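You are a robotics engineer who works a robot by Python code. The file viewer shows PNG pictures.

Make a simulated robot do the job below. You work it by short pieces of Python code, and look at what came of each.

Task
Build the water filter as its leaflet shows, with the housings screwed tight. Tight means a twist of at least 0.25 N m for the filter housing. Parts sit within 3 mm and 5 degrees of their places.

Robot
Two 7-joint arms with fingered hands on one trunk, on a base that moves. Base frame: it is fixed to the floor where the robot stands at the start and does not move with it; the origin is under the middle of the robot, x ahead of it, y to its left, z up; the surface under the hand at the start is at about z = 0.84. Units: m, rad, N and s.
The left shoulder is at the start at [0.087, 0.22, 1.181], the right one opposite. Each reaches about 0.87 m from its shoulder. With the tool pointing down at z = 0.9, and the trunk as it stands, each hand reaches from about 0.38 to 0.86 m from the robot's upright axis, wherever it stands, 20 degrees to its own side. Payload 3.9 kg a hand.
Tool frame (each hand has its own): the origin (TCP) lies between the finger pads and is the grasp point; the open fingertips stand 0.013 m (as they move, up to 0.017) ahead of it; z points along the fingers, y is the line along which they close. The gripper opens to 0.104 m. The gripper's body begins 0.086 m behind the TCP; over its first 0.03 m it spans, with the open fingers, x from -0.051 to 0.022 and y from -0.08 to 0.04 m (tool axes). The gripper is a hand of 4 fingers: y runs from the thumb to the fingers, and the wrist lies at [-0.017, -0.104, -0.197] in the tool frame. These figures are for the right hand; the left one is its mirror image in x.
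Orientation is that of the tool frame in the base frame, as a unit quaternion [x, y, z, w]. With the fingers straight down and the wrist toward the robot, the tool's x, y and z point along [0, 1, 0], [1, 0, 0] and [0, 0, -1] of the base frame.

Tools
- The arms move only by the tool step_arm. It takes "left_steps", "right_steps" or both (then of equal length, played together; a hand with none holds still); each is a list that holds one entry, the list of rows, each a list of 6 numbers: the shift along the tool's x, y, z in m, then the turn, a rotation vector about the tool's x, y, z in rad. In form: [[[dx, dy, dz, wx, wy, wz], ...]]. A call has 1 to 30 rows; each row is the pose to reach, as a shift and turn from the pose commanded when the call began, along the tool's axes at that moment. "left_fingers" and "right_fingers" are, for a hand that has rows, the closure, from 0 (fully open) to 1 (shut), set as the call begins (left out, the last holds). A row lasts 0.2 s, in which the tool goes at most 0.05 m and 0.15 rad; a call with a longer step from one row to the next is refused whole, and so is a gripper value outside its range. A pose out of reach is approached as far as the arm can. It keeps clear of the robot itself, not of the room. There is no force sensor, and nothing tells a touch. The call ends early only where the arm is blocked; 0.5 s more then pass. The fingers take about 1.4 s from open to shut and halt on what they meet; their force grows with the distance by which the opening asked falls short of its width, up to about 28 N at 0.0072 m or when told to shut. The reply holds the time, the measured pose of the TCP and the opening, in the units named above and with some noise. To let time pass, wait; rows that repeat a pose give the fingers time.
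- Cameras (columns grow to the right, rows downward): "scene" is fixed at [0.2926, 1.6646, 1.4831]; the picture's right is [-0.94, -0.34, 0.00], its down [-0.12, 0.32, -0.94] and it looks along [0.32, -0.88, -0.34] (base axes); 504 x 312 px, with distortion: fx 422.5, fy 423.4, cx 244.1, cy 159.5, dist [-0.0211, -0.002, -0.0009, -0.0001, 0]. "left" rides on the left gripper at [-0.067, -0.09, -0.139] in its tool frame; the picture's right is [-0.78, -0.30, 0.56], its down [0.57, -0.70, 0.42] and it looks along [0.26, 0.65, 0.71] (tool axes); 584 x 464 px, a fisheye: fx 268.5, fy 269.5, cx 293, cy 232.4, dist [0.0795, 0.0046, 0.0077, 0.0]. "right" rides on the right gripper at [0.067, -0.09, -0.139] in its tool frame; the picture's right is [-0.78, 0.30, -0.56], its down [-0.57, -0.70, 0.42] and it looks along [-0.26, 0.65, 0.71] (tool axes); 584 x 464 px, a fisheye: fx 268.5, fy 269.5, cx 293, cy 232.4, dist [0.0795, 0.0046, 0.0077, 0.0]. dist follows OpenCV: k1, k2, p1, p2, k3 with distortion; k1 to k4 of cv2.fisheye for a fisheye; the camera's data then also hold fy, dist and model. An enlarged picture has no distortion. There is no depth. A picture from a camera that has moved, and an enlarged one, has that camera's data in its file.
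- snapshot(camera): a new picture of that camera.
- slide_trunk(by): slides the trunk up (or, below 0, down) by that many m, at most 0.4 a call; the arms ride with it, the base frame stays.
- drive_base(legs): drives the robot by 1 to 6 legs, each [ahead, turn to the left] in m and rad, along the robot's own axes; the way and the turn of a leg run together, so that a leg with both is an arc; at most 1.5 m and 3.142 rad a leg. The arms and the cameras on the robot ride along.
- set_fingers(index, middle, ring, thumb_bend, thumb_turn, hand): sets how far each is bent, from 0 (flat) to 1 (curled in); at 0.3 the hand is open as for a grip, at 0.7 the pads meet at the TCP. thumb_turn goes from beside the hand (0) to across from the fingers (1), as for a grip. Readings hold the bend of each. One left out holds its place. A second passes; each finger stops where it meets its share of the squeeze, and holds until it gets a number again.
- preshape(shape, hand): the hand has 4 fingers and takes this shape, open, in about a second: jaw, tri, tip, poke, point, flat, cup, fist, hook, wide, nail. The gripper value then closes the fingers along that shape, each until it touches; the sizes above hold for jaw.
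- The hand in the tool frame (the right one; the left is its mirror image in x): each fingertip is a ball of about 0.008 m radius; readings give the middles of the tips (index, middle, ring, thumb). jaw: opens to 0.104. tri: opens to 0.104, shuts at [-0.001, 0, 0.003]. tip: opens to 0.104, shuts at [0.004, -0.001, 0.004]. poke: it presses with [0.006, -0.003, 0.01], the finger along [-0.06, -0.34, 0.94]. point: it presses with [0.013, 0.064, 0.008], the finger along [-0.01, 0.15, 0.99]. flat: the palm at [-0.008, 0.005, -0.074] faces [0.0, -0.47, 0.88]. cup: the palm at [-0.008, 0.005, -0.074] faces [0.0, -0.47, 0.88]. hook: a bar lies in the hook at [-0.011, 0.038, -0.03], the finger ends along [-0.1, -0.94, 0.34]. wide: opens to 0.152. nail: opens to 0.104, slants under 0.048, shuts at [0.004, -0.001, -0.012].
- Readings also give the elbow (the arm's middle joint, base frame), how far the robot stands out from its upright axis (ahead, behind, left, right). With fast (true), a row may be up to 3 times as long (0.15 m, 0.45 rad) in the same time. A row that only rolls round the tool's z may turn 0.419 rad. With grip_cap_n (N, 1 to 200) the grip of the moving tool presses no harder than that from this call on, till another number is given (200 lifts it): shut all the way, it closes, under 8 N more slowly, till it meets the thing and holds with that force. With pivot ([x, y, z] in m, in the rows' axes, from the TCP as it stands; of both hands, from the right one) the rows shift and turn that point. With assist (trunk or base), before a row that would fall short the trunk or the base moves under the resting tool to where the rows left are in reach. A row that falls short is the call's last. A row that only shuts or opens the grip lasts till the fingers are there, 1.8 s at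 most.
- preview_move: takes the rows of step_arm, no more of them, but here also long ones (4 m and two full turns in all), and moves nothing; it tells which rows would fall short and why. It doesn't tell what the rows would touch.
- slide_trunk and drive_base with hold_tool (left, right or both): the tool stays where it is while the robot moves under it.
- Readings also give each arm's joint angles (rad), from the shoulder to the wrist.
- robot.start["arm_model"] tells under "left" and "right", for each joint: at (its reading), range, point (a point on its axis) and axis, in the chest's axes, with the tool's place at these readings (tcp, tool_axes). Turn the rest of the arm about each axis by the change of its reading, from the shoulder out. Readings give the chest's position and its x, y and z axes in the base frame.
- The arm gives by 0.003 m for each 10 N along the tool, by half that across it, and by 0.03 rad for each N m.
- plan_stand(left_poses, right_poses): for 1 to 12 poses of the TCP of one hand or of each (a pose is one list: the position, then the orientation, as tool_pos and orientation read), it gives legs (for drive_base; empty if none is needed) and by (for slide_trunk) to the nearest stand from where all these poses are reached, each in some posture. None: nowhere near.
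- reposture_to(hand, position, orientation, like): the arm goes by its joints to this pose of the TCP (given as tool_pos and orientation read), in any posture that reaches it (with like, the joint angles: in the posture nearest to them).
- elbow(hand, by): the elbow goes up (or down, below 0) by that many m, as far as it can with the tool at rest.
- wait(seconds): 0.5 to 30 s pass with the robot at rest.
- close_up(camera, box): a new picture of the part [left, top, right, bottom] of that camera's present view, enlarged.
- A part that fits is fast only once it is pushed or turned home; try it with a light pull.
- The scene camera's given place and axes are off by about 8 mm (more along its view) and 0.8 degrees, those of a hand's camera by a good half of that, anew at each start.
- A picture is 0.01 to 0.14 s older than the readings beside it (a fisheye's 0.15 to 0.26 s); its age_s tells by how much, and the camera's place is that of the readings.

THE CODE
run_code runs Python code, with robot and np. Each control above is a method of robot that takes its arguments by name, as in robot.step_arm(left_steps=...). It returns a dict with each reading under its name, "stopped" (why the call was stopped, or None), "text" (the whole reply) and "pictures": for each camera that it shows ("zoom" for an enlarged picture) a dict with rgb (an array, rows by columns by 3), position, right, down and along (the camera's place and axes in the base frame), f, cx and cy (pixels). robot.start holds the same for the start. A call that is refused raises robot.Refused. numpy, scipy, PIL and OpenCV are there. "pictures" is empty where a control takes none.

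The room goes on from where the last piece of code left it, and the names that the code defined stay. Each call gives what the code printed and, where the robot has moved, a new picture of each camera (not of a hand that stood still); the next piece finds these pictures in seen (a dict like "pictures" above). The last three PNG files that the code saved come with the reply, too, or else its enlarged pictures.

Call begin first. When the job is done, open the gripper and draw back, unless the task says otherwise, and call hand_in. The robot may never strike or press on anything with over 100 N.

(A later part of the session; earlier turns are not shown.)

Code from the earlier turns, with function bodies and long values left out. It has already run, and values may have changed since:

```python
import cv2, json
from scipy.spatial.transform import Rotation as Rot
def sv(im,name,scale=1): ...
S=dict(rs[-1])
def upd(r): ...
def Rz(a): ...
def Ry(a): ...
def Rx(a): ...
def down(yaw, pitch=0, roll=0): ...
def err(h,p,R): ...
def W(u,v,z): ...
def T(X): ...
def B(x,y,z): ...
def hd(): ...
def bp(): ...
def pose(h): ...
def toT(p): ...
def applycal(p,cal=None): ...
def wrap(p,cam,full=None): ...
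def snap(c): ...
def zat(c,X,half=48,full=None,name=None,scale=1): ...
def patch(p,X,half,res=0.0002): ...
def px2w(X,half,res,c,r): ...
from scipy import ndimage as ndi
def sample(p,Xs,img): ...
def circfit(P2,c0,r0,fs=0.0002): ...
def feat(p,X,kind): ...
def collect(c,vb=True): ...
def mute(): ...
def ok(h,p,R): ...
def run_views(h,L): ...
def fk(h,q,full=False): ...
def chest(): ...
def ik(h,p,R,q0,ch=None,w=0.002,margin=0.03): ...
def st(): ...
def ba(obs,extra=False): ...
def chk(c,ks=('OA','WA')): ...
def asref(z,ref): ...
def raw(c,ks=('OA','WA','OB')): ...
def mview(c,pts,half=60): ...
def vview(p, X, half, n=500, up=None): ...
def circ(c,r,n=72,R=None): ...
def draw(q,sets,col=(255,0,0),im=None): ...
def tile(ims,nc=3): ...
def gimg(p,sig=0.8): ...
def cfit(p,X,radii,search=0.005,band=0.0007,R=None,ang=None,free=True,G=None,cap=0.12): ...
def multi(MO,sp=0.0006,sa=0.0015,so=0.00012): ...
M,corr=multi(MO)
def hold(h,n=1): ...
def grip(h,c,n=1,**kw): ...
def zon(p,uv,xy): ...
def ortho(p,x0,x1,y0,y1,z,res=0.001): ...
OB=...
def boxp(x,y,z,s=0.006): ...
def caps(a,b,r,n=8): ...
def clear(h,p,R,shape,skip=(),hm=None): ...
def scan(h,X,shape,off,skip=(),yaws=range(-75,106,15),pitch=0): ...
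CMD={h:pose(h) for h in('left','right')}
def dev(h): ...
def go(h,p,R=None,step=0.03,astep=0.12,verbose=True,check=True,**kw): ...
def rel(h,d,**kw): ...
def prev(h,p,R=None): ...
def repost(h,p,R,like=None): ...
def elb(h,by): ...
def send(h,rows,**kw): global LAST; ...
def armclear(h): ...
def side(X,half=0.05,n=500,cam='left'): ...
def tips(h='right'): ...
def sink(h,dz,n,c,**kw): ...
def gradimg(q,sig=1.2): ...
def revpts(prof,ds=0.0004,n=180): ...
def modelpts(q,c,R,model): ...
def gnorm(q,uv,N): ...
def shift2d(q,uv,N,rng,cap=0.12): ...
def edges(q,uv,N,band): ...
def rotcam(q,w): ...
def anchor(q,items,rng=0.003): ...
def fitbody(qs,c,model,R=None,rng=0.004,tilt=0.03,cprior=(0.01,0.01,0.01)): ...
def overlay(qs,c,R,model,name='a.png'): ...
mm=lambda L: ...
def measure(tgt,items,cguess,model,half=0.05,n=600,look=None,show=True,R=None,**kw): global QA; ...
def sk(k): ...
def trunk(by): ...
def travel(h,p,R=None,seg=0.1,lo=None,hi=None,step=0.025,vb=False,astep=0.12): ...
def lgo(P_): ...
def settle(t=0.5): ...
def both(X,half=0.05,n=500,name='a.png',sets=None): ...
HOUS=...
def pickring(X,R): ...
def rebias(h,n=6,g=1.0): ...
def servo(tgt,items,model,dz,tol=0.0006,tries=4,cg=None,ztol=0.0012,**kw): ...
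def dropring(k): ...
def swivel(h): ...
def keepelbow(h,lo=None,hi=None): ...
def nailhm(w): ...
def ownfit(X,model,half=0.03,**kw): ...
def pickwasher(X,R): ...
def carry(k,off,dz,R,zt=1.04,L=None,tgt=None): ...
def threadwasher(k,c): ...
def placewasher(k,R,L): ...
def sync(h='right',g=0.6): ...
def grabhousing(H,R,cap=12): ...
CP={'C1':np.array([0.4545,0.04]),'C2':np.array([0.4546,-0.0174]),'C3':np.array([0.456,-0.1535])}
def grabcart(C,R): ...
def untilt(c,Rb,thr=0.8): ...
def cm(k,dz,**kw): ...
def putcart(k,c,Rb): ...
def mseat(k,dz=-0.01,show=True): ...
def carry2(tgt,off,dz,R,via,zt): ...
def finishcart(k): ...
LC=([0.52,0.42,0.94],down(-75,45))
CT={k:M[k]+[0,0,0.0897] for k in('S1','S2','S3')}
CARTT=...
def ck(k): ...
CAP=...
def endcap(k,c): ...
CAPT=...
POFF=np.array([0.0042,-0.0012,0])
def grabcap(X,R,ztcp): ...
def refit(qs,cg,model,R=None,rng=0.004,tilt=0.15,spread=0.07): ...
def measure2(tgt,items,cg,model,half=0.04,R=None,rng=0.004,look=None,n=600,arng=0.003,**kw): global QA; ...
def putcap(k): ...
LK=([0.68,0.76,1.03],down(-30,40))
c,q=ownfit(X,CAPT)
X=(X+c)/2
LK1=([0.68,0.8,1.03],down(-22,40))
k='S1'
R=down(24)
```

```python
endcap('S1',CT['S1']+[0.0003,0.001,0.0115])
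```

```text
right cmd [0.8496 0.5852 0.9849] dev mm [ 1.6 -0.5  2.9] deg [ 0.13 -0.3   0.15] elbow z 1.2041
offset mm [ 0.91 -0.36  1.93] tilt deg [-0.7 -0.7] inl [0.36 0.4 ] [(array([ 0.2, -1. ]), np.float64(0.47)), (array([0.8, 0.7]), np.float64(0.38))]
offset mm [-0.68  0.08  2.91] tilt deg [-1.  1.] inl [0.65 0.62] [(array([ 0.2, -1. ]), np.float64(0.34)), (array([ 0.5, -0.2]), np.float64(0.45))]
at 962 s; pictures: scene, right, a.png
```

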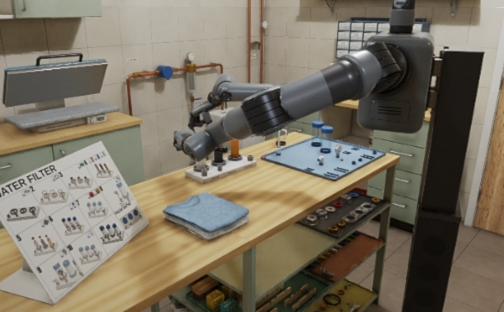

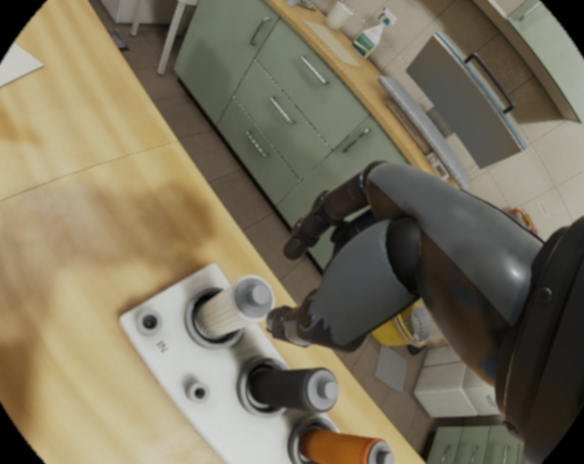

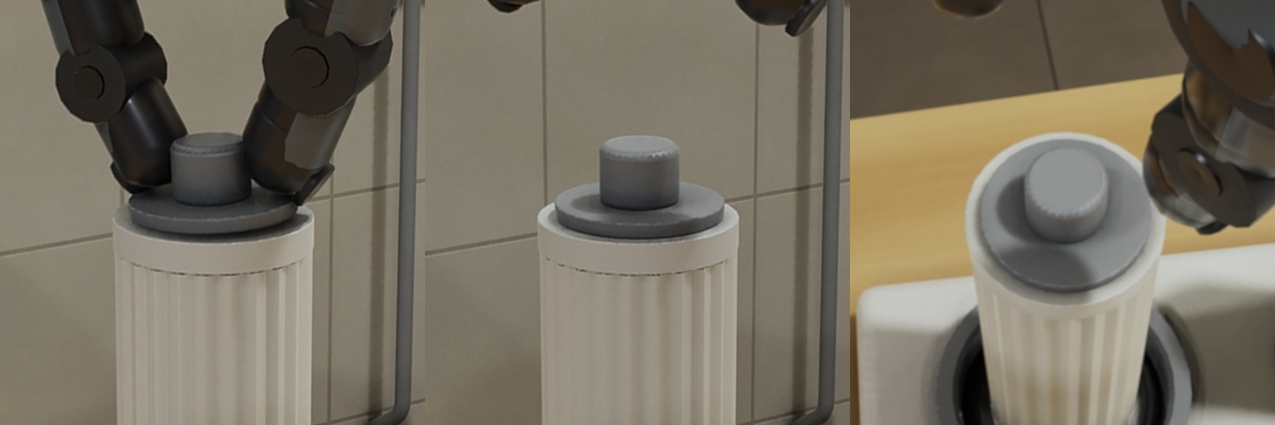

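```python
rel('right',[0,0,0.04],step=0.02)
travel('right',[0.7,0.3,1.07],down(10))
go('left',[0.62,0.72,1.1],down(-30,40),verbose=False)
trunk(-0.07); print(S['right_joint angles'],S['left_joint angles'],T(S['left_elbow']))
rel('right',[0,0,0.06])
upd(robot.preshape(shape='tri',hand='right')); grip('right',0.3,grip_cap_n=12)
H=np.array([0.6413,-0.0198,0.964]); R=down(15)
print(clear('right',H-[0,0,0.008],R,'tri',skip=['H3']))
travel('right',H+[0,0,0.09],R); go('right',H+[0,0,0.03],R); sync()
c,q=ownfit(H,HOUS,0.045,rng=0.004); assert np.linalg.norm(c-H)<0.003
grabhousing((H+c)/2,R); rel('right',[0,0,0.02],step=0.006); rel('right',[0,0,0.15],step=0.02); OB.pop('H3')
for k in('S3','S2','S1'):
    print(k,[(y,round(ik('right',M[k]+[0,0,0.105],down(y),[0.8,0.7,-0.4,1.4,0.8,-1.2,0.3-np.radians(y-20)])[1],3)) for y in range(-90,121,15)])
mute()
```

```text
right cmd [0.8496 0.5852 1.0619] dev mm [-1.4 -1.7 -1.3] deg [ 0.   -0.   -0.01] elbow z 1.2177
right cmd [0.7  0.3  1.07] dev [-1.  -2.2  0. ] [ 0.1  -0.05  0.1 ] q [ 0.   0.8 -0.1  2.1  0.5 -1.4  0.6] elbow z 1.1574 gap 0.035
left (array([-1.9527,  0.2863,  0.5   ]), array([ 0.0179, -0.0748,  0.1191]))
right (array([-1.9856, -1.6198,  1.6   ]), array([0.1551, 0.0467, 0.104 ]))
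chest 1.348 1.2777
[0.024, 0.859, -0.063, 2.1, 0.546, -1.354, 0.614] [1.215, 1.225, -1.52, 1.995, 2.257, 0.23, -0.777] [0.1751 0.9739 1.2877]
right cmd [0.7  0.3  1.06] dev mm [-1.2  1.7  0.8] deg [0.16 0.05 0.01] elbow z 1.1052
(0.015, 'H2')
right cmd [ 0.6413 -0.0198  1.054 ] dev [-1.7 -1.6  1. ] [0.1  0.21 0.06] q [-0.3  0.9  0.8  1.8  1.2 -1.4 -0.3] elbow z 1.1233 gap 0.0716
right cmd [ 0.6413 -0.0198  0.994 ] dev mm [ 0.1 -0.7  2.1] deg [-0.    0.26  0.06] elbow z 1.1016
own cam [ 0.64   -0.0186  0.964 ] [np.float64(0.3)]
right cmd [ 0.6401 -0.0188  0.956 ] dev mm [-0.1  0.6 -1.5] deg [0.05 0.36 0.06] elbow z 1.0898
0.0484 [[0.0102, 0.0323, 0.0046], [-0.0104, 0.0335, 0.0038], [-0.0303, -0.0072, -0.0602], [0.0, -0.0326, 0.0035]] (array([-0.1257,  0.3838, -1.2001]), array([-0.0036,  0.2563,  0.0631]))
right cmd [ 0.6401 -0.0188  0.976 ] dev mm [0.1 0.1 2.4] deg [-0.    0.26  0.06] elbow z 1.1003
right cmd [ 0.6401 -0.0188  1.126 ] dev mm [-1.8  2.2  0.2] deg [-0.05  0.15  0.06] elbow z 1.1452
S3 [(-90, np.float64(0.001)), (-75, np.float64(0.0)), (-60, np.float64(0.0)), (-45, np.float64(0.0)), (-30, np.float64(0.0)), (-15, np.float64(0.0)), (0, np.float64(0.0)), (15, np.float64(0.0)), (30, np.float64(0.0)), (45, np.float64(0.0)), (60, np.float64(0.0)), (75, np.float64(0.0)), (90, np.float64(0.0)), (105, np.float64(0.017)), (120, np.float64(0.036))]
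S2 [(-90, np.float64(0.031)), (-75, np.float64(0.01)), (-60, np.float64(0.0)), (-45, np.float64(0.0)), (-30, np.float64(0.0)), (-15, np.float64(0.0)), (0, np.float64(0.0)), (15, np.float64(0.0)), (30, np.float64(0.0)), (45, np.float64(0.0)), (60, np.float64(0.0)), (75, np.float64(0.0)), (90, np.float64(0.005)), (105, np.float64(0.026)), (120, np.float64(0.047))]
S1 [(-90, np.float64(0.072)), (-75, np.float64(0.051)), (-60, np.float64(0.029)), (-45, np.float64(0.008)), (-30, np.float64(0.0)), (-15, np.float64(0.0)), (0, np.float64(0.0)), (15, np.float64(0.0)), (30, np.float64(0.0)), (45, np.float64(0.0)), (60, np.float64(0.0)), (75, np.float64(0.003)), (90, np.float64(0.025)), (105, np.float64(0.046)), (120, np.float64(0.067))]
at 990 s; pictures: scene, right, left, m.png
```

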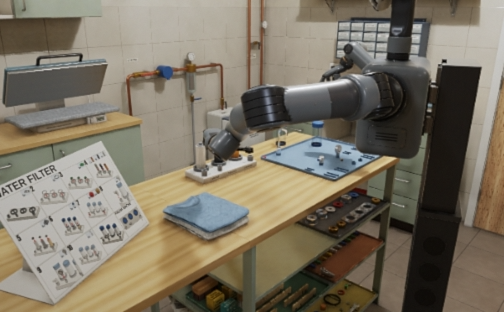

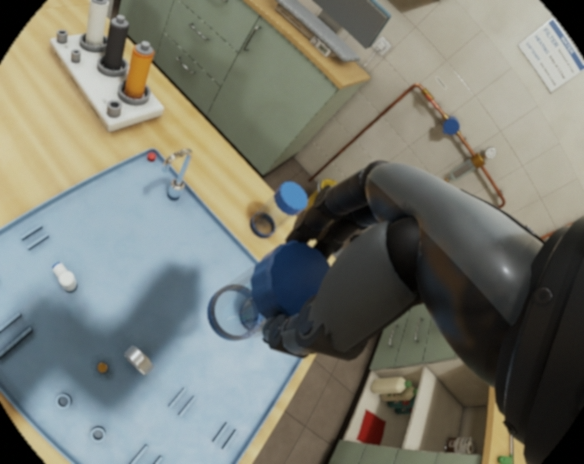

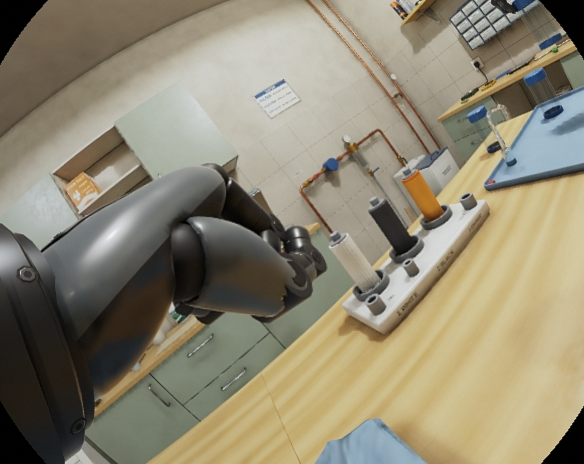

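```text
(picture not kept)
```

```python
HOUSB=dict(prof=mm([(22,11),(22,0),(25.5,0),(26,0.5),(26,98),(26.8,98),(26.8,118),(25,120),(0,120)]),creases=mm([(26,11,'near'),(26,11,'far'),(26.8,98,'near'),(22,11,'far')]))
LH3=([0.68,0.68,1.02],down(-28,40)); lgo(LH3)
k='S3'; R=down(45); HOFF=np.array([0,-0.0005,0.112])
carry2(M[k],HOFF,0.112,R,[[0.72,0.22,1.13]],1.13)
c,Rb=measure(CT[k],[(CT[k],dict(CARTT,zlo=-0.06)),(CT[k]+[0,0,0.003],CAPT)],M[k]+[0,0,0.112],HOUSB,half=0.105,n=700,look=M[k]+[0,0,0.14],rng=0.005)
```

```text
right cmd [0.72 0.22 1.13] dev [-1.5  1.6  1.6] [-0.02 -0.11  0.01] q [ 0.1  1.2  0.3  1.9  1.4 -1.4 -0.2] elbow z 1.1734 gap 0.048
right cmd [0.8381 0.3997 1.13  ] dev [-3.5  0.3  0.6] [-0.02 -0.11  0.01] q [ 0.8  0.9 -0.3  1.4  1.1 -1.4 -0.1] elbow z 1.197 gap 0.048
right cmd [0.8381 0.3997 1.1053] dev mm [-1.2  1.2 -0.1] deg [-0.02 -0.11  0.01] elbow z 1.1858
(0.2513, 'faucet') (np.float64(49.83770791745079), np.float64(0.16269431443424942))
offset mm [-0.62  2.22 21.28] tilt deg [-0.4 -0.8] inl [0.4  0.26] [(array([-1.5,  1.2]), np.float64(0.4)), (array([ 0.7, -0.4]), np.float64(0.29))]
at 1000 s; pictures: scene, right, left, a.png
```

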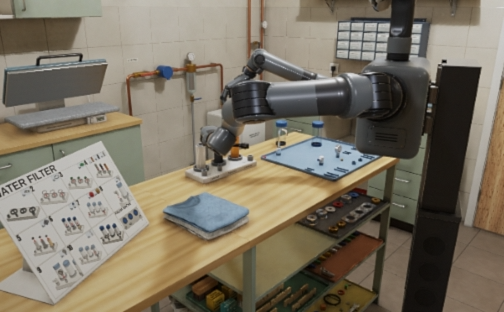

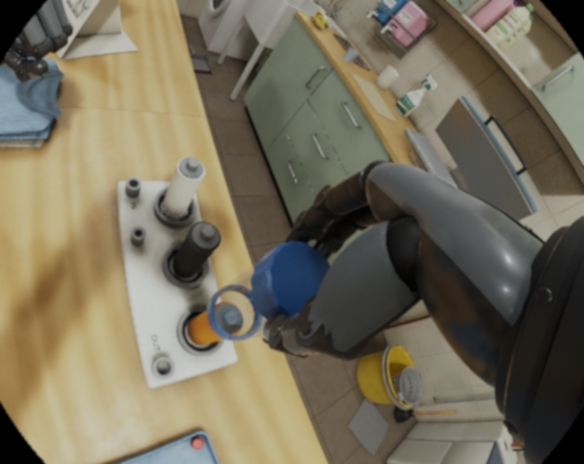

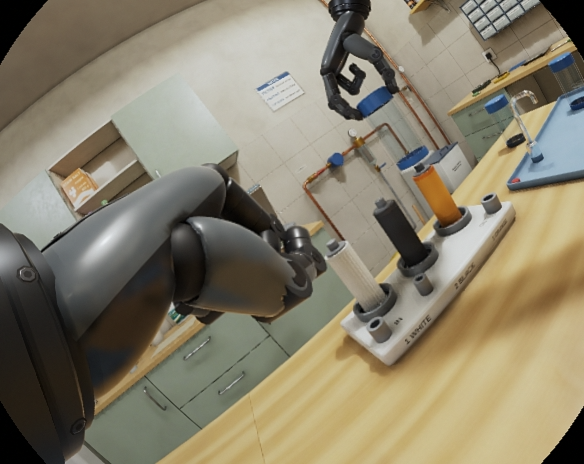

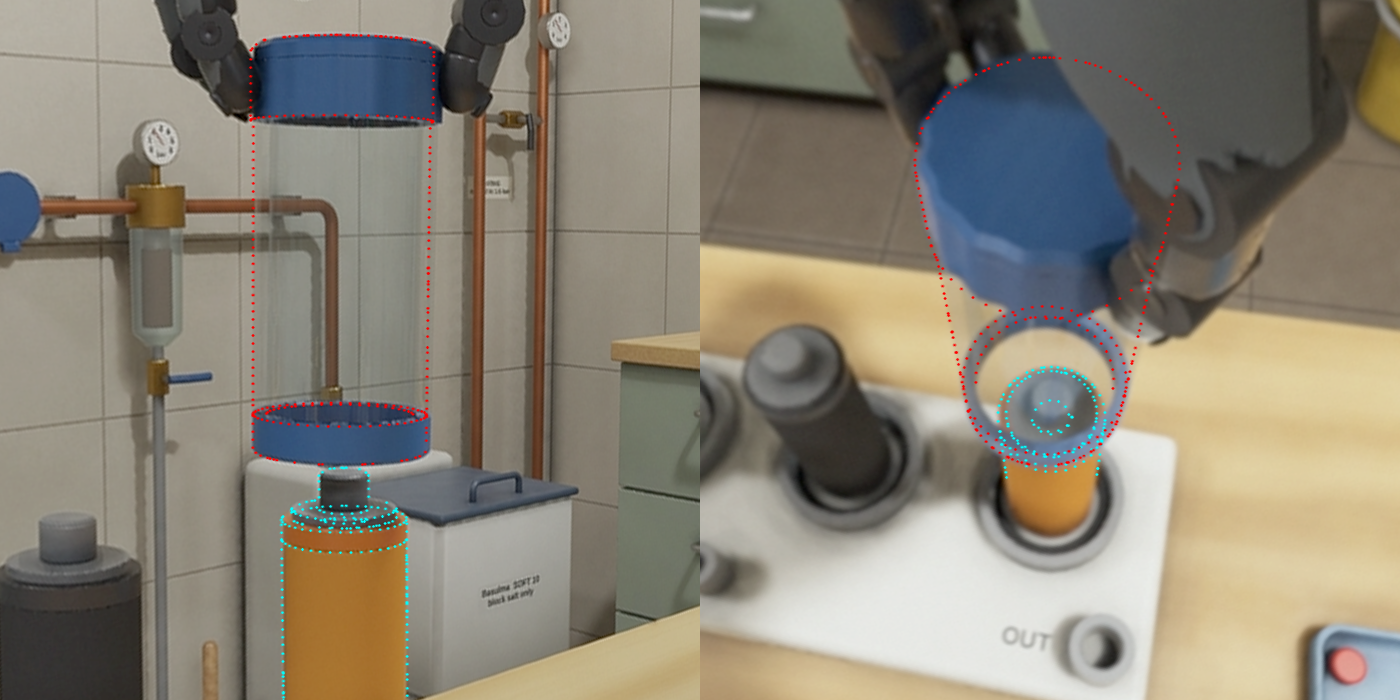

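```python
PORT={k:dict(prof=mm([(r,-21.5),(r,0),(b+1,0),(b,-1),(b,-21.5),(r,-21.5)]),creases=mm([(r,0,'near'),(b,-1,'far'),(b+1,0,'near')])) for k,r,b in(('IN',11.55,6.6),('G',9.6,4.6),('OUT',13.1,8.1))}
for k_ in PORT: M[k_][2]=0.889
SOCKO=dict(prof=mm([(0,-14),(32.7,-14),(32.7,0),(0,0)]),creases=mm([(32.7,0,'near'),(27.7,0,'near')]))
def hk(k): return [(M[k],SOCKO)]
def lowerhousing(k,c,Rb):
    Rb=untilt(c,Rb,0.5)
    rel('right',CT[k]+[0,0,0.006]-c,step=0.006,verbose=False)
    c,Rb=measure(CT[k],[(CT[k],dict(CARTT,zlo=-0.06,zhi=-0.003))],CT[k]+[0,0,0.006],HOUSB,half=0.1,n=700,look=M[k]+[0,0,0.135],rng=0.003,R=Rb,show=True)
    e=CT[k]-c
    if np.hypot(*e[:2])>0.004: return None,None
    rel('right',[e[0]*0.8,e[1]*0.8,0],verbose=False)
    rel('right',[0,0,M[k][2]+0.005-c[2]],step=0.006)
    return measure(M[k],hk(k),M[k]+[0,0,0.005],HOUSB,half=0.085,n=700,look=M[k]+[0,0,0.055],rng=0.003,R=Rb)
c,Rb=lowerhousing(k,c,Rb)
```

```text
offset mm [ 1.   -1.24  7.89] tilt deg [-0.2  0.3] inl [0.44 0.21] [(array([-1.5,  1.2]), np.float64(0.56)), (array([-1.4,  2.8]), np.float64(0.22))]
right cmd [0.8379 0.4007 0.9974] dev mm [ 0.2 -0.5  1.8] deg [-0.08  0.04  0.1 ] elbow z 1.1462
offset mm [-0.54 -0.61  5.91] tilt deg [-0.2  1. ] inl [0.37 0.16] [(array([-1. ,  1.2]), np.float64(0.57)), (array([-0.3, -0.6]), np.float64(0.51))]
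at 1007 s; pictures: scene, right, a.png
```

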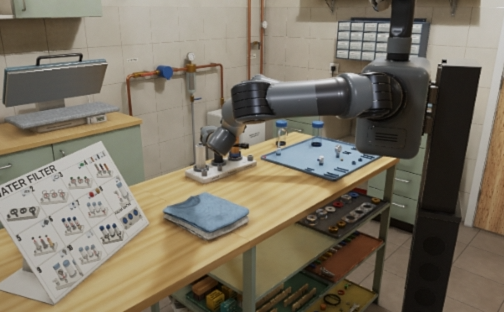

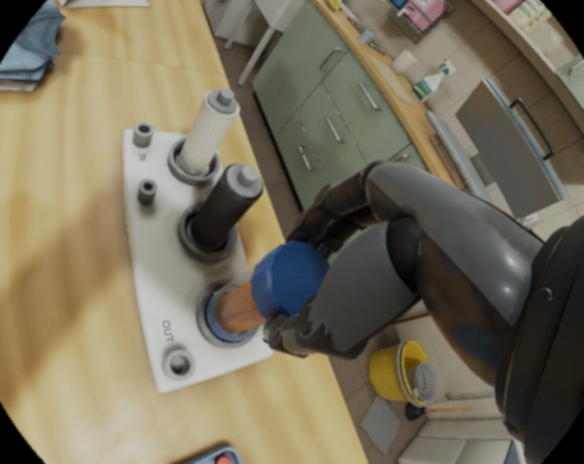

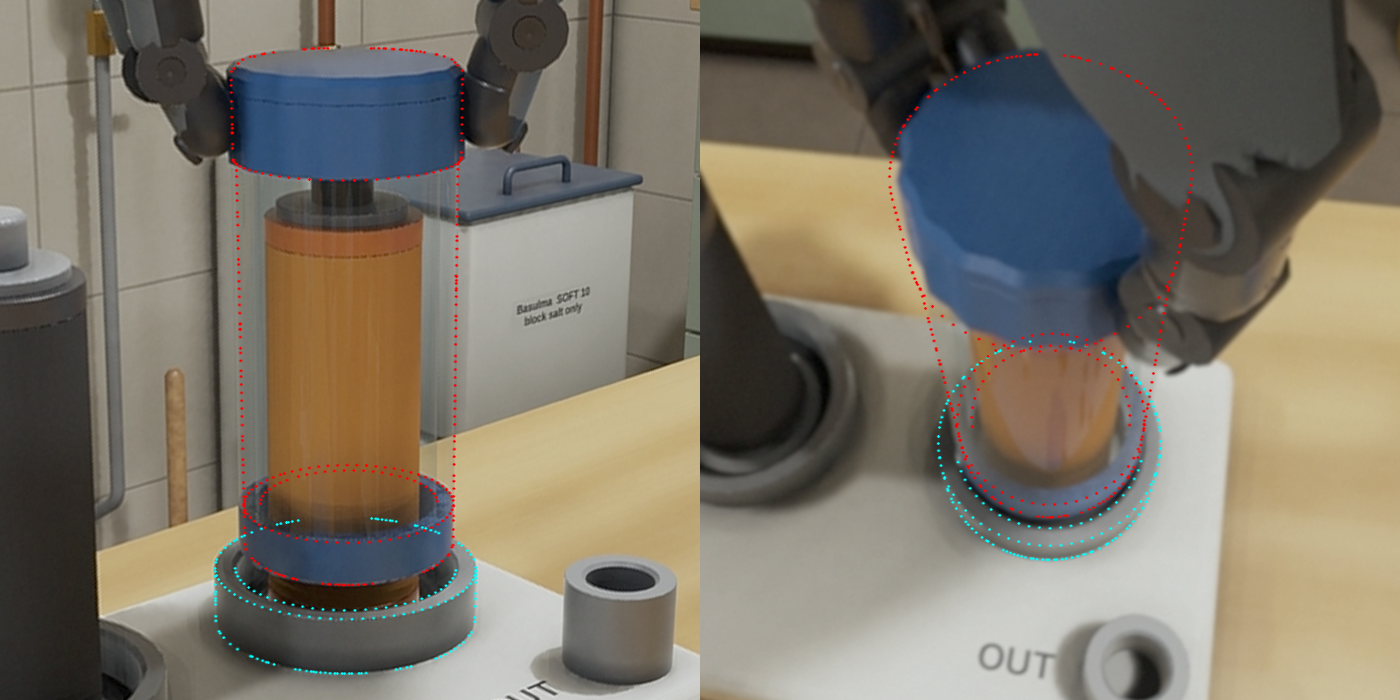

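```python
HT=dict(prof=mm([(0,11),(26,11),(26,98),(26.8,98),(26.8,118),(25,120),(0,120)]),creases=mm([(26,11,'near'),(26.8,98,'near')]),zlo=0.0105)
def mh(k,dz,show=True,rng=0.003): return measure(M[k],hk(k),M[k]+[0,0,dz],HT,half=0.085,n=700,look=M[k]+[0,0,0.055],rng=rng,show=show,tilt=0.01)
rel('right',[0.0004,0.0005,-0.004],step=0.002)
dz=0.002
for i in range(4):
    rel('right',[0,0,-0.003],step=0.0015); c,Rb=mh(k,dz-0.002); d=dz-(c[2]-M[k][2]); dz=c[2]-M[k][2]
    if d<0.0012: break
```

```text
right cmd [0.8383 0.4012 0.9934] dev mm [0.5 2.6 1.8] deg [-0.08  0.04  0.1 ] elbow z 1.1474
right cmd [0.8383 0.4012 0.9904] dev mm [-0.4  0.5 -0.4] deg [-0.06  0.16  0.1 ] elbow z 1.149
offset mm [-0.56  1.66 -2.39] tilt deg [-0.  -0.7] inl [0.35 0.21] [(array([-1.,  1.]), np.float64(0.5)), (array([-0.9,  0. ]), np.float64(0.4))]
right cmd [0.8383 0.4012 0.9874] dev mm [-0.4  0.6  2.3] deg [ 0.01 -0.09  0.1 ] elbow z 1.147
offset mm [-0.88  1.53 -2.48] tilt deg [ 0.6 -0.9] inl [0.48 0.21] [(array([-1. ,  1.2]), np.float64(0.51)), (array([0.3, 0.9]), np.float64(0.39))]
at 1011 s; pictures: scene, right, a.png
```

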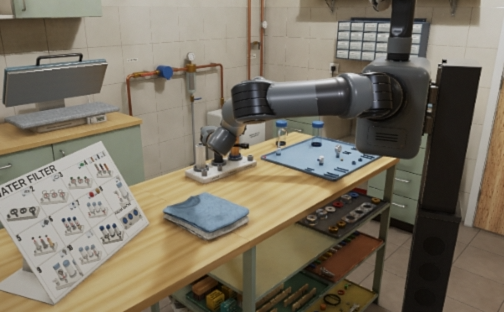

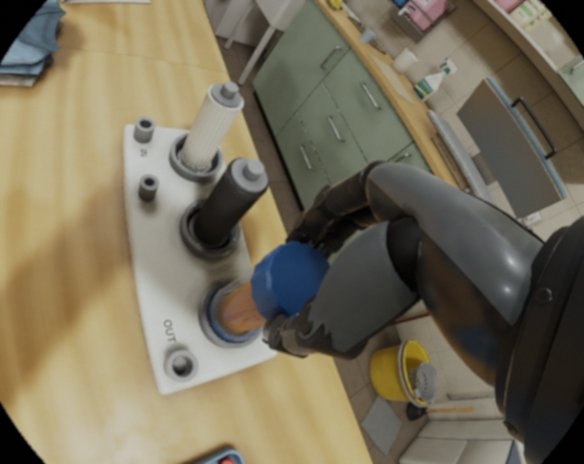

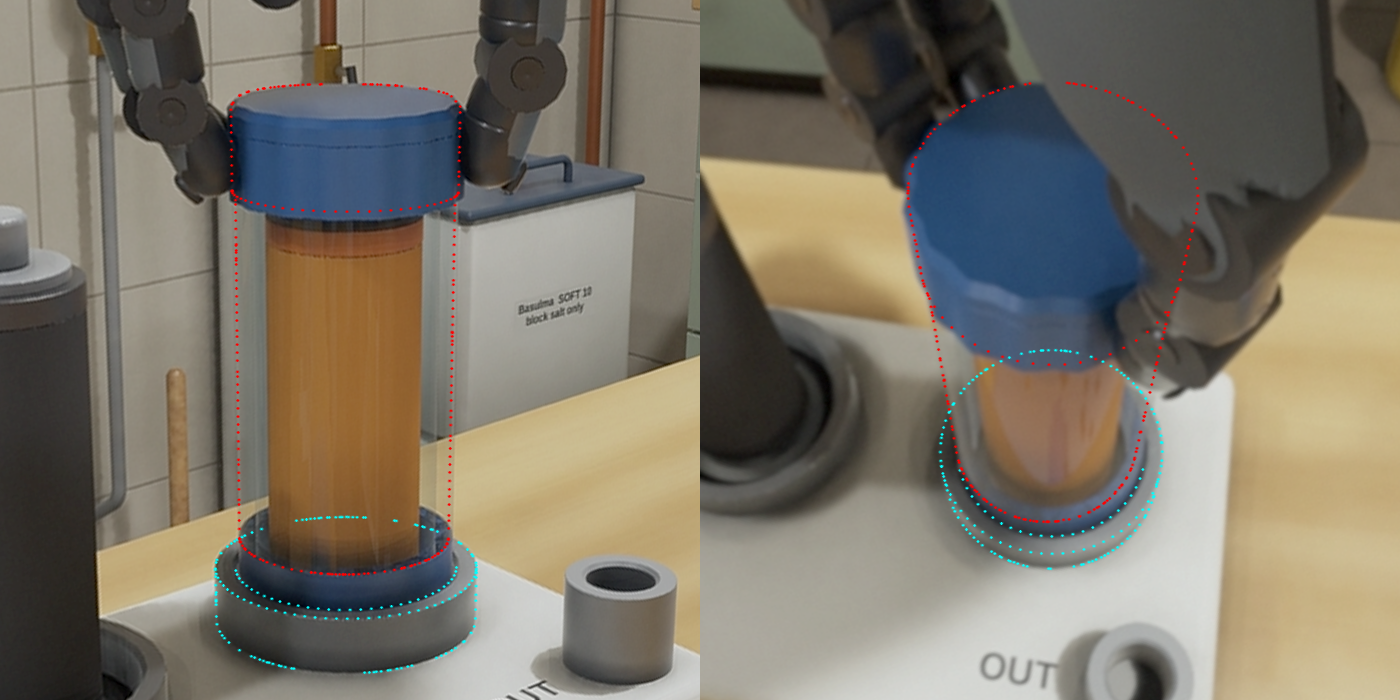

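```python
def hz(k,dz,rng=0.002):
    settle(); q=anchor(side(M[k]+[0,0,0.055],0.085,700),hk(k))
    c,Rb,inl=fitbody([q],M[k]+[0,0,dz],HT,rng=rng,tilt=0.004,cprior=(0.0004,0.0004,0.01)); global QL; QL=q
    print('housing',((c-M[k])*1000).round(2),np.degrees(Rb[:2,2]).round(1),inl,q['anch']); return c[2]-M[k][2]
def yaw(h='right',meas=False):
    R=(pose(h) if meas else CMD[h])[1]; return np.degrees(np.arctan2(R[1,1],R[0,1]))
def turn(axis,deg,dz=0,astep=6,**kw):
    p,R=CMD['right']; n=int(np.ceil(abs(deg)/astep)); rows=[]
    for i in range(1,n+1):
        Q=Rz(deg*i/n); pi=np.r_[axis[:2],0]+Q@(p-np.r_[axis[:2],0])+[0,0,dz*i/n]
        rows.append(list(map(float,np.r_[R.T@(pi-p),Rot.from_matrix(R.T@Q@R).as_rotvec()])))
    t=robot.preview_move(right_steps=[rows])['text']
    if not t.startswith('every row'): raise RuntimeError(t)
    r=send('right',rows,**kw); e,w=dev('right'); print('yaw',round(yaw(),1),'dev',e.round(1),w.round(2),'gap',S['right_finger_gap'],'q',np.round(S['right_joint angles'],1))
    return r
dz=hz(k,-0.003)
for i in range(3):
    turn(M[k],-30,-0.0003); dz=hz(k,dz-0.0003)
sv(QL['rgb'],'a.png')
```

```text
housing [ 1.   -0.85 -3.09] [-0.  0.] [np.float64(0.6)] (array([-1. ,  1.2]), np.float64(0.49))
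yaw 15.0 dev [-0.3  0.8  3.5] [0.23 0.07 0.06] gap 0.0475 q [ 0.6  0.8 -0.4  1.4  0.6 -1.2  0.5]
housing [ 1.68 -1.1  -3.4 ] [-0. -0.] [np.float64(0.49)] (array([0.2, 1. ]), np.float64(0.49))
yaw -15.0 dev [-0.3  1.5  3.4] [-0.03 -0.45  0.2 ] gap 0.0478 q [ 0.7  0.6 -0.5  1.4  0.3 -1.4  1.1]
housing [ 0.67 -0.23 -2.97] [0. 0.] [np.float64(0.43)] (array([-0.5, -0.2]), np.float64(0.5))
yaw -45.0 dev [-0.2  1.6  2.9] [ 0.24 -0.23 -0.07] gap 0.0485 q [ 0.8  0.5 -0.5  1.2  0.2 -1.7  1.5]
housing [ 4.11 -2.41 -3.93] [-1.3  1.2] [np.float64(0.52)] (array([-0.5,  0. ]), np.float64(0.51))
at 1017 s; pictures: scene, right, a.png
```

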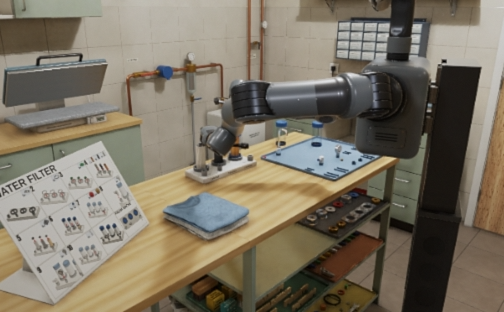

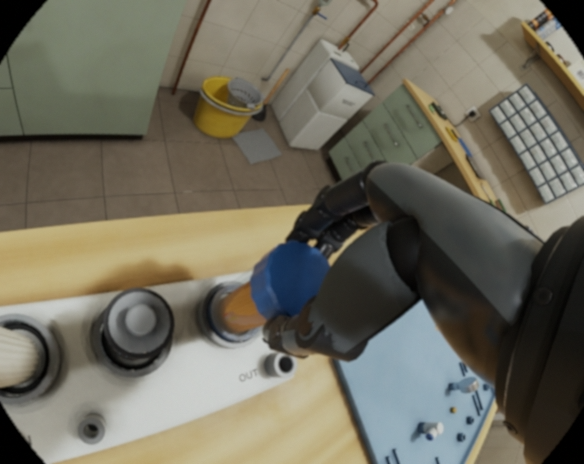

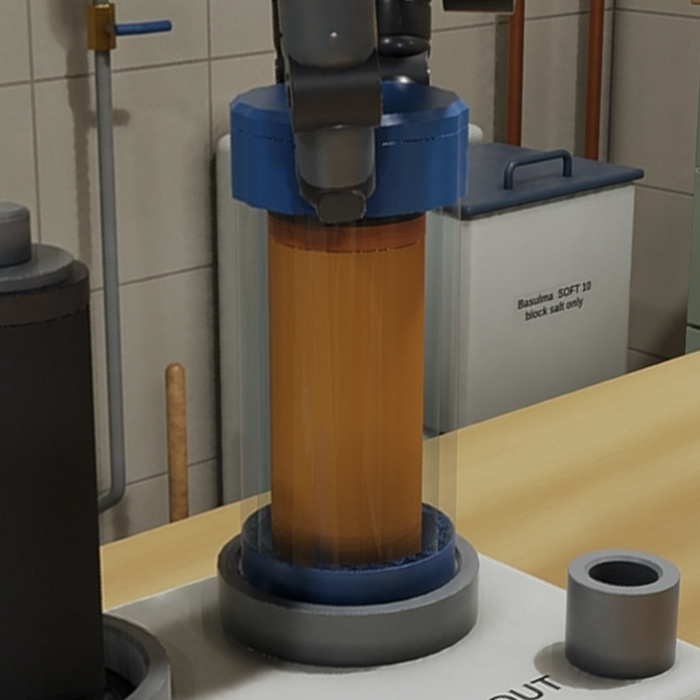

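```python
def hz(k,dz,rng=0.0025,vb=True,fresh=True):
    global QL
    if fresh: settle(); QL=anchor(side(M[k]+[0,0,0.055],0.085,700),hk(k))
    q=QL; az=np.arctan2(*(q['position']-M[k])[[1,0]]); th=az+np.linspace(-0.9,0.9,60); D=np.c_[np.cos(th),np.sin(th),0*th]; out=[]
    gx,gy=gradimg(q); g=np.linalg.norm(gy,axis=-1); zs=np.arange(dz-rng,dz+rng,0.00005)
    for r,z0 in((26.0,11),(27.0,98)):
        e=[np.minimum(sample(q,M[k]+D*r/1000+[0,0,z0/1000+z_],g),0.15).mean() for z_ in zs]; out.append(zs[int(np.argmax(e))])
    if vb: print('housing z by ring, by cap (mm)',np.round(np.array(out)*1000,2),q['anch'])
    return out[1]
dz=hz(k,-0.0037,fresh=False)
def regrip(k,y,dz,cap=12):
    sync(g=0.0)
    rel('right',[0,0,max(0,dev('right')[0][2]/1000-0.0005)],verbose=False)
    grip('right',0.33,2)
    turn(M[k],y-yaw(),0,astep=10)
    R=down(y); sync()
    go('right',M[k]+[0,0,dz+0.112]-R@np.array([0,-0.0003,0]),R,verbose=False)
    grip('right',1.0,2,grip_cap_n=cap); print('grip',S['right_finger_gap'],dev('right')[0].round(1))
regrip(k,70,dz); dz=hz(k,dz)
turn(M[k],-125,-0.0015); dz=hz(k,dz-0.001); sv(QL['rgb'],'a.png')
```

```text
housing z by ring, by cap (mm) [-2.9  -4.25] (array([-0.5,  0. ]), np.float64(0.51))
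yaw 70.0 dev [-0.6  0.1 -0.4] [ 0.06 -0.24 -0.04] gap 0.0703 q [ 0.8  0.8 -0.4  1.1  1.3 -1.3 -0.7]
grip 0.0495 [1.6 1.1 0.1]
housing z by ring, by cap (mm) [-2.85 -4.6 ] (array([-0.2,  0. ]), np.float64(0.5))
yaw -55.0 dev [1.2 1.1 1.4] [-0.36 -0.07 -0.25] gap 0.0484 q [ 0.9  0.4 -0.5  1.   0.1 -1.7  1.6]
housing z by ring, by cap (mm) [-3.65 -5.05] (array([0.5, 1.2]), np.float64(0.5))
at 1031 s; pictures: scene, right, a.png
```

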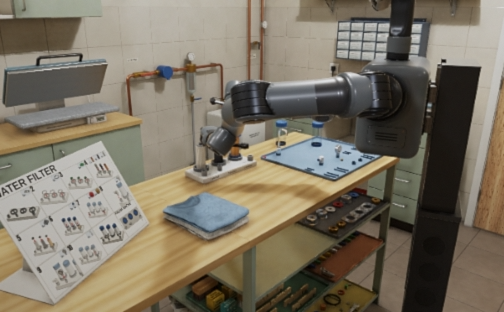

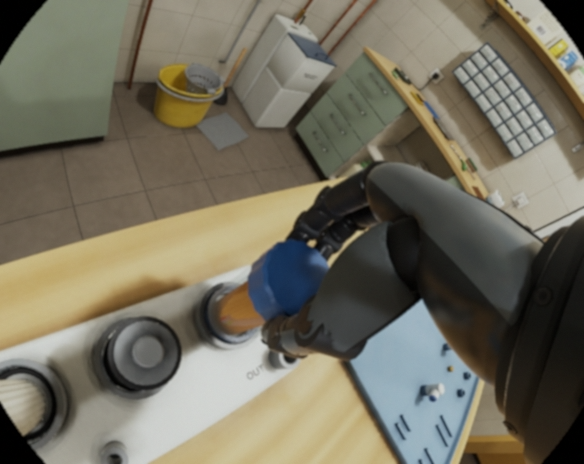

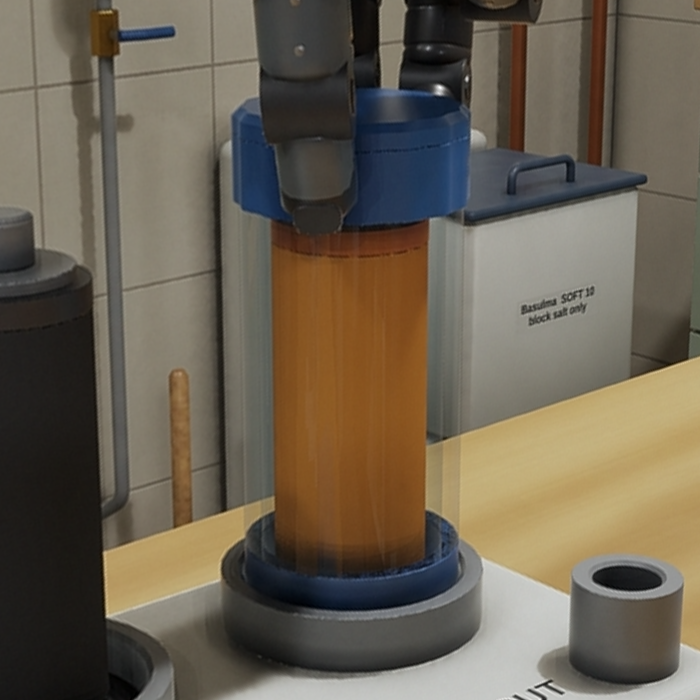

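```python
def stroke(k,dz,y0,y1,piece=32,cap=12,lim=0.55):
    regrip(k,y0,dz,cap)
    n=int(round((y0-y1)/piece))
    for i in range(n):
        turn(M[k],(y1-y0)/n,-0.003*(y0-y1)/n/360-(0.0004 if i==0 else 0)); dz=hz(k,dz-0.0002,rng=0.0015)
        w=dev('right')[1][2]
        if w>lim or np.abs(QL['anch'][0]).max()>2.2: print('resistance',w); return dz,True
    return dz,False
for j in range(3):
    dz,hit=stroke(k,dz,70,-55)
    if hit or dz<-0.0088: break
sv(QL['rgb'],'a.png')
```

```text
yaw 70.0 dev [ 0.2 -0.8  1.5] [ 0.23 -0.11  0.07] gap 0.0716 q [ 0.8  0.8 -0.4  1.1  1.4 -1.3 -0.8]
grip 0.0497 [-0.   0.2 -1. ]
yaw 38.8 dev [-0.3  0.2 -0.9] [-0.14 -0.08  0.02] gap 0.0484 q [ 0.7  0.8 -0.5  1.4  1.  -1.1  0. ]
housing z by ring, by cap (mm) [-3.85 -5.3 ] (array([ 0. , -0.7]), np.float64(0.49))
yaw 7.5 dev [ 0.2  0.  -0.4] [-0.21 -0.14 -0.01] gap 0.0484 q [ 0.6  0.8 -0.5  1.5  0.5 -1.2  0.7]
housing z by ring, by cap (mm) [-4.   -4.95] (array([0.2, 0.2]), np.float64(0.5))
yaw -23.8 dev [ 0.5  0.2 -0.4] [ 0.08 -0.24 -0.19] gap 0.0484 q [ 0.7  0.6 -0.5  1.4  0.3 -1.5  1.2]
housing z by ring, by cap (mm) [-4.05 -5.6 ] (array([ 0.5, -0.5]), np.float64(0.45))
yaw -55.0 dev [ 1.2  1.2 -1.2] [-0.2  -0.11  0.09] gap 0.0484 q [ 0.9  0.5 -0.5  1.   0.1 -1.7  1.6]
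housing z by ring, by cap (mm) [-4.3  -5.85] (array([ 0.2, -0.2]), np.float64(0.48))
yaw 70.0 dev [ 1.8 -0.  -1.2] [0.23 0.01 0.32] gap 0.0687 q [ 0.8  0.8 -0.4  1.1  1.4 -1.2 -0.8]
grip 0.0489 [-2.  -0.6  0.5]
yaw 38.8 dev [-1. -0.  1.] [ 0.08 -0.14  0.02] gap 0.0481 q [ 0.7  0.8 -0.5  1.4  1.  -1.1  0. ]
housing z by ring, by cap (mm) [-4.55 -5.8 ] (array([-1. ,  0.7]), np.float64(0.48))
yaw 7.5 dev [-0.5  0.1  1.1] [ 0.46 -0.13 -0.1 ] gap 0.0482 q [ 0.6  0.8 -0.5  1.5  0.6 -1.2  0.7]
housing z by ring, by cap (mm) [-5.4 -5.8] (array([-1.,  1.]), np.float64(0.51))
yaw -23.8 dev [0.6 3.2 2.4] [ 0.08 -0.08  0.07] gap 0.0482 q [ 0.7  0.6 -0.5  1.4  0.3 -1.5  1.2]
housing z by ring, by cap (mm) [-5.6 -6.2] (array([0.2, 1.2]), np.float64(0.44))
yaw -55.0 dev [1.7 1.9 0.5] [ 0.02 -0.51  0.09] gap 0.0487 q [ 0.9  0.5 -0.6  1.1  0.2 -1.7  1.7]
housing z by ring, by cap (mm) [-4.9 -6.2] (array([ 0.5, -0.2]), np.float64(0.5))
yaw 70.0 dev [-2.1  0.1  0.6] [-0.11 -0.    0.17] gap 0.0674 q [ 0.8  0.8 -0.5  1.1  1.4 -1.2 -0.8]
grip 0.0489 [ 0.1 -1.1  0.2]
yaw 38.7 dev [ 0.1 -0.3  0.7] [-0.08  0.14  0.02] gap 0.0481 q [ 0.7  0.9 -0.5  1.4  1.  -1.1  0. ]
housing z by ring, by cap (mm) [-5.15 -6.5 ] (array([0.2, 0. ]), np.float64(0.53))
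yaw 7.5 dev [ 0.1 -0.2  0.9] [0.06 0.1  0.15] gap 0.0477 q [ 0.6  0.8 -0.5  1.5  0.6 -1.2  0.7]
housing z by ring, by cap (mm) [-5.2 -6.6] (array([0. , 0.2]), np.float64(0.52))
yaw -23.8 dev [1.4 0.8 1.1] [ 0.08  0.08 -0.19] gap 0.0476 q [ 0.7  0.7 -0.6  1.4  0.3 -1.5  1.3]
housing z by ring, by cap (mm) [-5.3  -7.05] (array([-0.2,  1. ]), np.float64(0.51))
yaw -55.0 dev [1.6 0.9 1.1] [ 0.21 -0.14  0.09] gap 0.0475 q [ 0.9  0.5 -0.6  1.1  0.2 -1.7  1.7]
housing z by ring, by cap (mm) [-6.4  -7.05] (array([0.2, 0.7]), np.float64(0.51))
at 1077 s; pictures: scene, a.png
```

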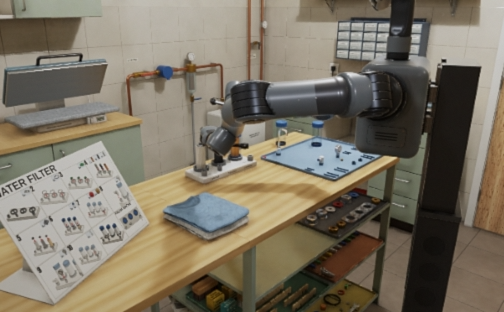

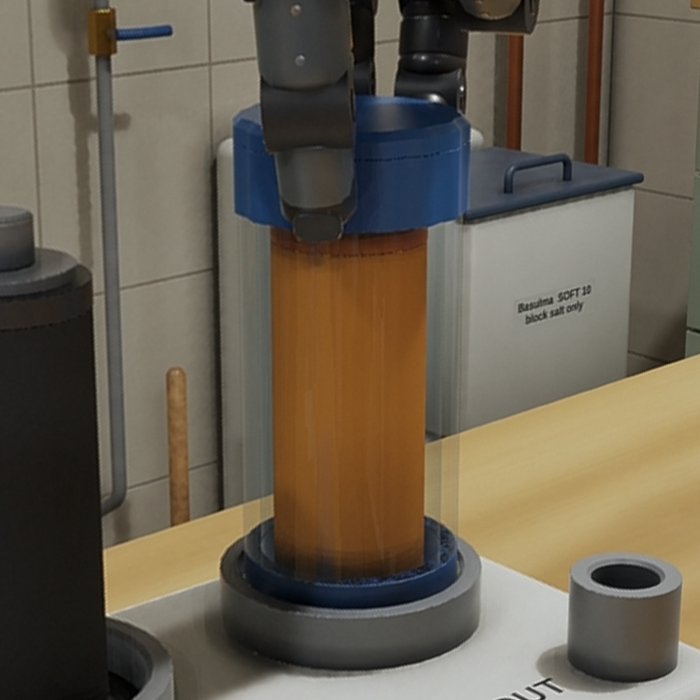

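```python
def capangle(k,dz,show=False):
    q=side(M[k]+[0,0,dz+0.118],0.04,600,'right')
    c,Rb,inl=fitbody([q],M[k]+[0,0,dz],dict(HT,zlo=0.097),rng=0.003,tilt=0.0001,cprior=(0.01,0.01,0.00001))
    top=c+[0,0,0.118]; y=yaw(meas=True)
    th=np.radians(np.arange(y+10,y+150,0.5)); D=np.c_[np.cos(th),np.sin(th),0*th]; rr=np.arange(0.0235,0.0295,0.00005)
    I=np.log(q['rgb'].astype(float)+20); v=np.stack([sample(q,top+D[:,None]*rr[None,:,None],ndi.gaussian_filter(I[...,i],0.8)) for i in range(3)],-1)
    g=np.linalg.norm(np.gradient(v,axis=1),axis=-1)
    if show: sv(np.hstack([cv2.resize(patch(q,top,0.036,0.00012),(600,600)),cv2.resize(np.clip(np.exp(v)*2,0,255).astype(np.uint8),(600,600))]),'a.png')
    return th,rr,g
settle(); th,rr,g=capangle(k,dz,True)
```

```text
at 1078 s; pictures: scene, a.png
```

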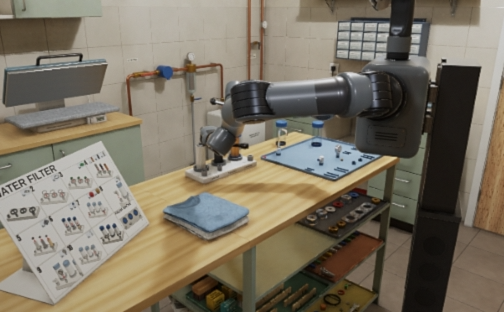

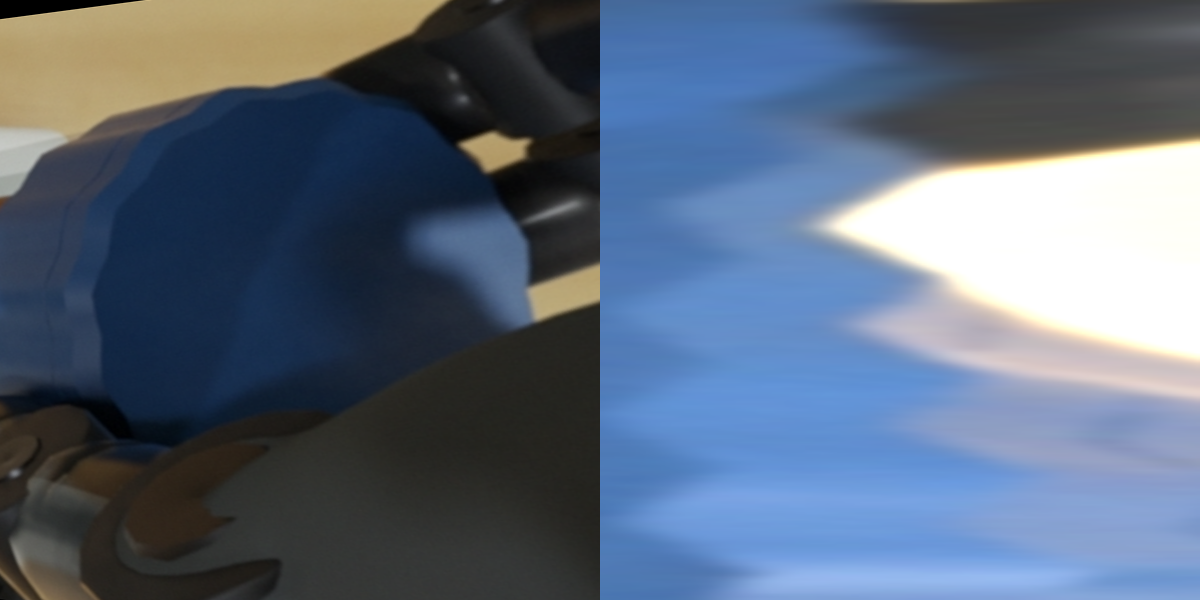

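```python
def lobes(k,dz,n=16,q=None,show=False):
    if q is None: q=side(M[k]+[0,0,dz+0.118],0.04,600,'right')
    c,Rb,inl=fitbody([q],M[k]+[0,0,dz],dict(HT,zlo=0.097),rng=0.003,tilt=0.0001,cprior=(0.01,0.01,0.00001))
    y=np.degrees(np.arctan2(q['right'][1],q['right'][0]))+90+37
    gx,gy=gradimg(q,1.5); g=np.minimum(np.sqrt((gx**2+gy**2).sum(-1)),0.035)
    th=np.radians(np.arange(y-20,y+165,1.0)); D=np.c_[np.cos(th),np.sin(th),0*th]
    def pts(x):
        t=np.abs(((np.degrees(th)-x[0])*n/360+0.5)%1-0.5)*4-1
        return np.vstack([c+[x[1],x[2],0]+D*(r0+x[3]-0.00055*t)[:,None]+[0,0,z0] for r0,z0 in((0.0244,0.120),(0.0264,0.118))])
    best=[]
    sh=np.array([[a,b,0] for a in np.arange(-0.0012,0.00121,0.0003) for b in np.arange(-0.0012,0.00121,0.0003)])
    for ph in np.arange(0,360/n,0.75):
        b=(-1,)
        for dr in(-0.0003,0,0.0003):
            e=np.nanmean(sample(q,pts([ph,0,0,dr])[None]+sh[:,None],g),1); j=e.argmax()
            if e[j]>b[0]: b=(e[j],ph,sh[j,0],sh[j,1],dr)
        best.append(b)
    best=np.array(best); j=best[:,0].argmax(); w=np.clip(best[:,0]-(0.6*best[:,0].max()+0.4*best[:,0].min()),0,None)
    ph=np.degrees(np.angle((w*np.exp(1j*np.radians(best[:,1]*n))).sum()))/n%(360/n)
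    if show: sv(draw(q,[pts(best[j,1:])]),'a.png')
    return ph,best[:,0].max()/best[:,0].min(),q
for n in(14,15,16,18):
    ph,ratio,q=lobes(k,dz,n,q=None); print(n,ph,ratio)
lobes(k,dz,16,q=q,show=True)
```

```text
14 16.66829605148154 1.1570719415168125
15 17.051772881468203 1.2292198841361182
16 17.894909064743192 1.2151163396840292
18 4.717155216136071 1.1080551457948336
at 1078 s; pictures: a.png
```

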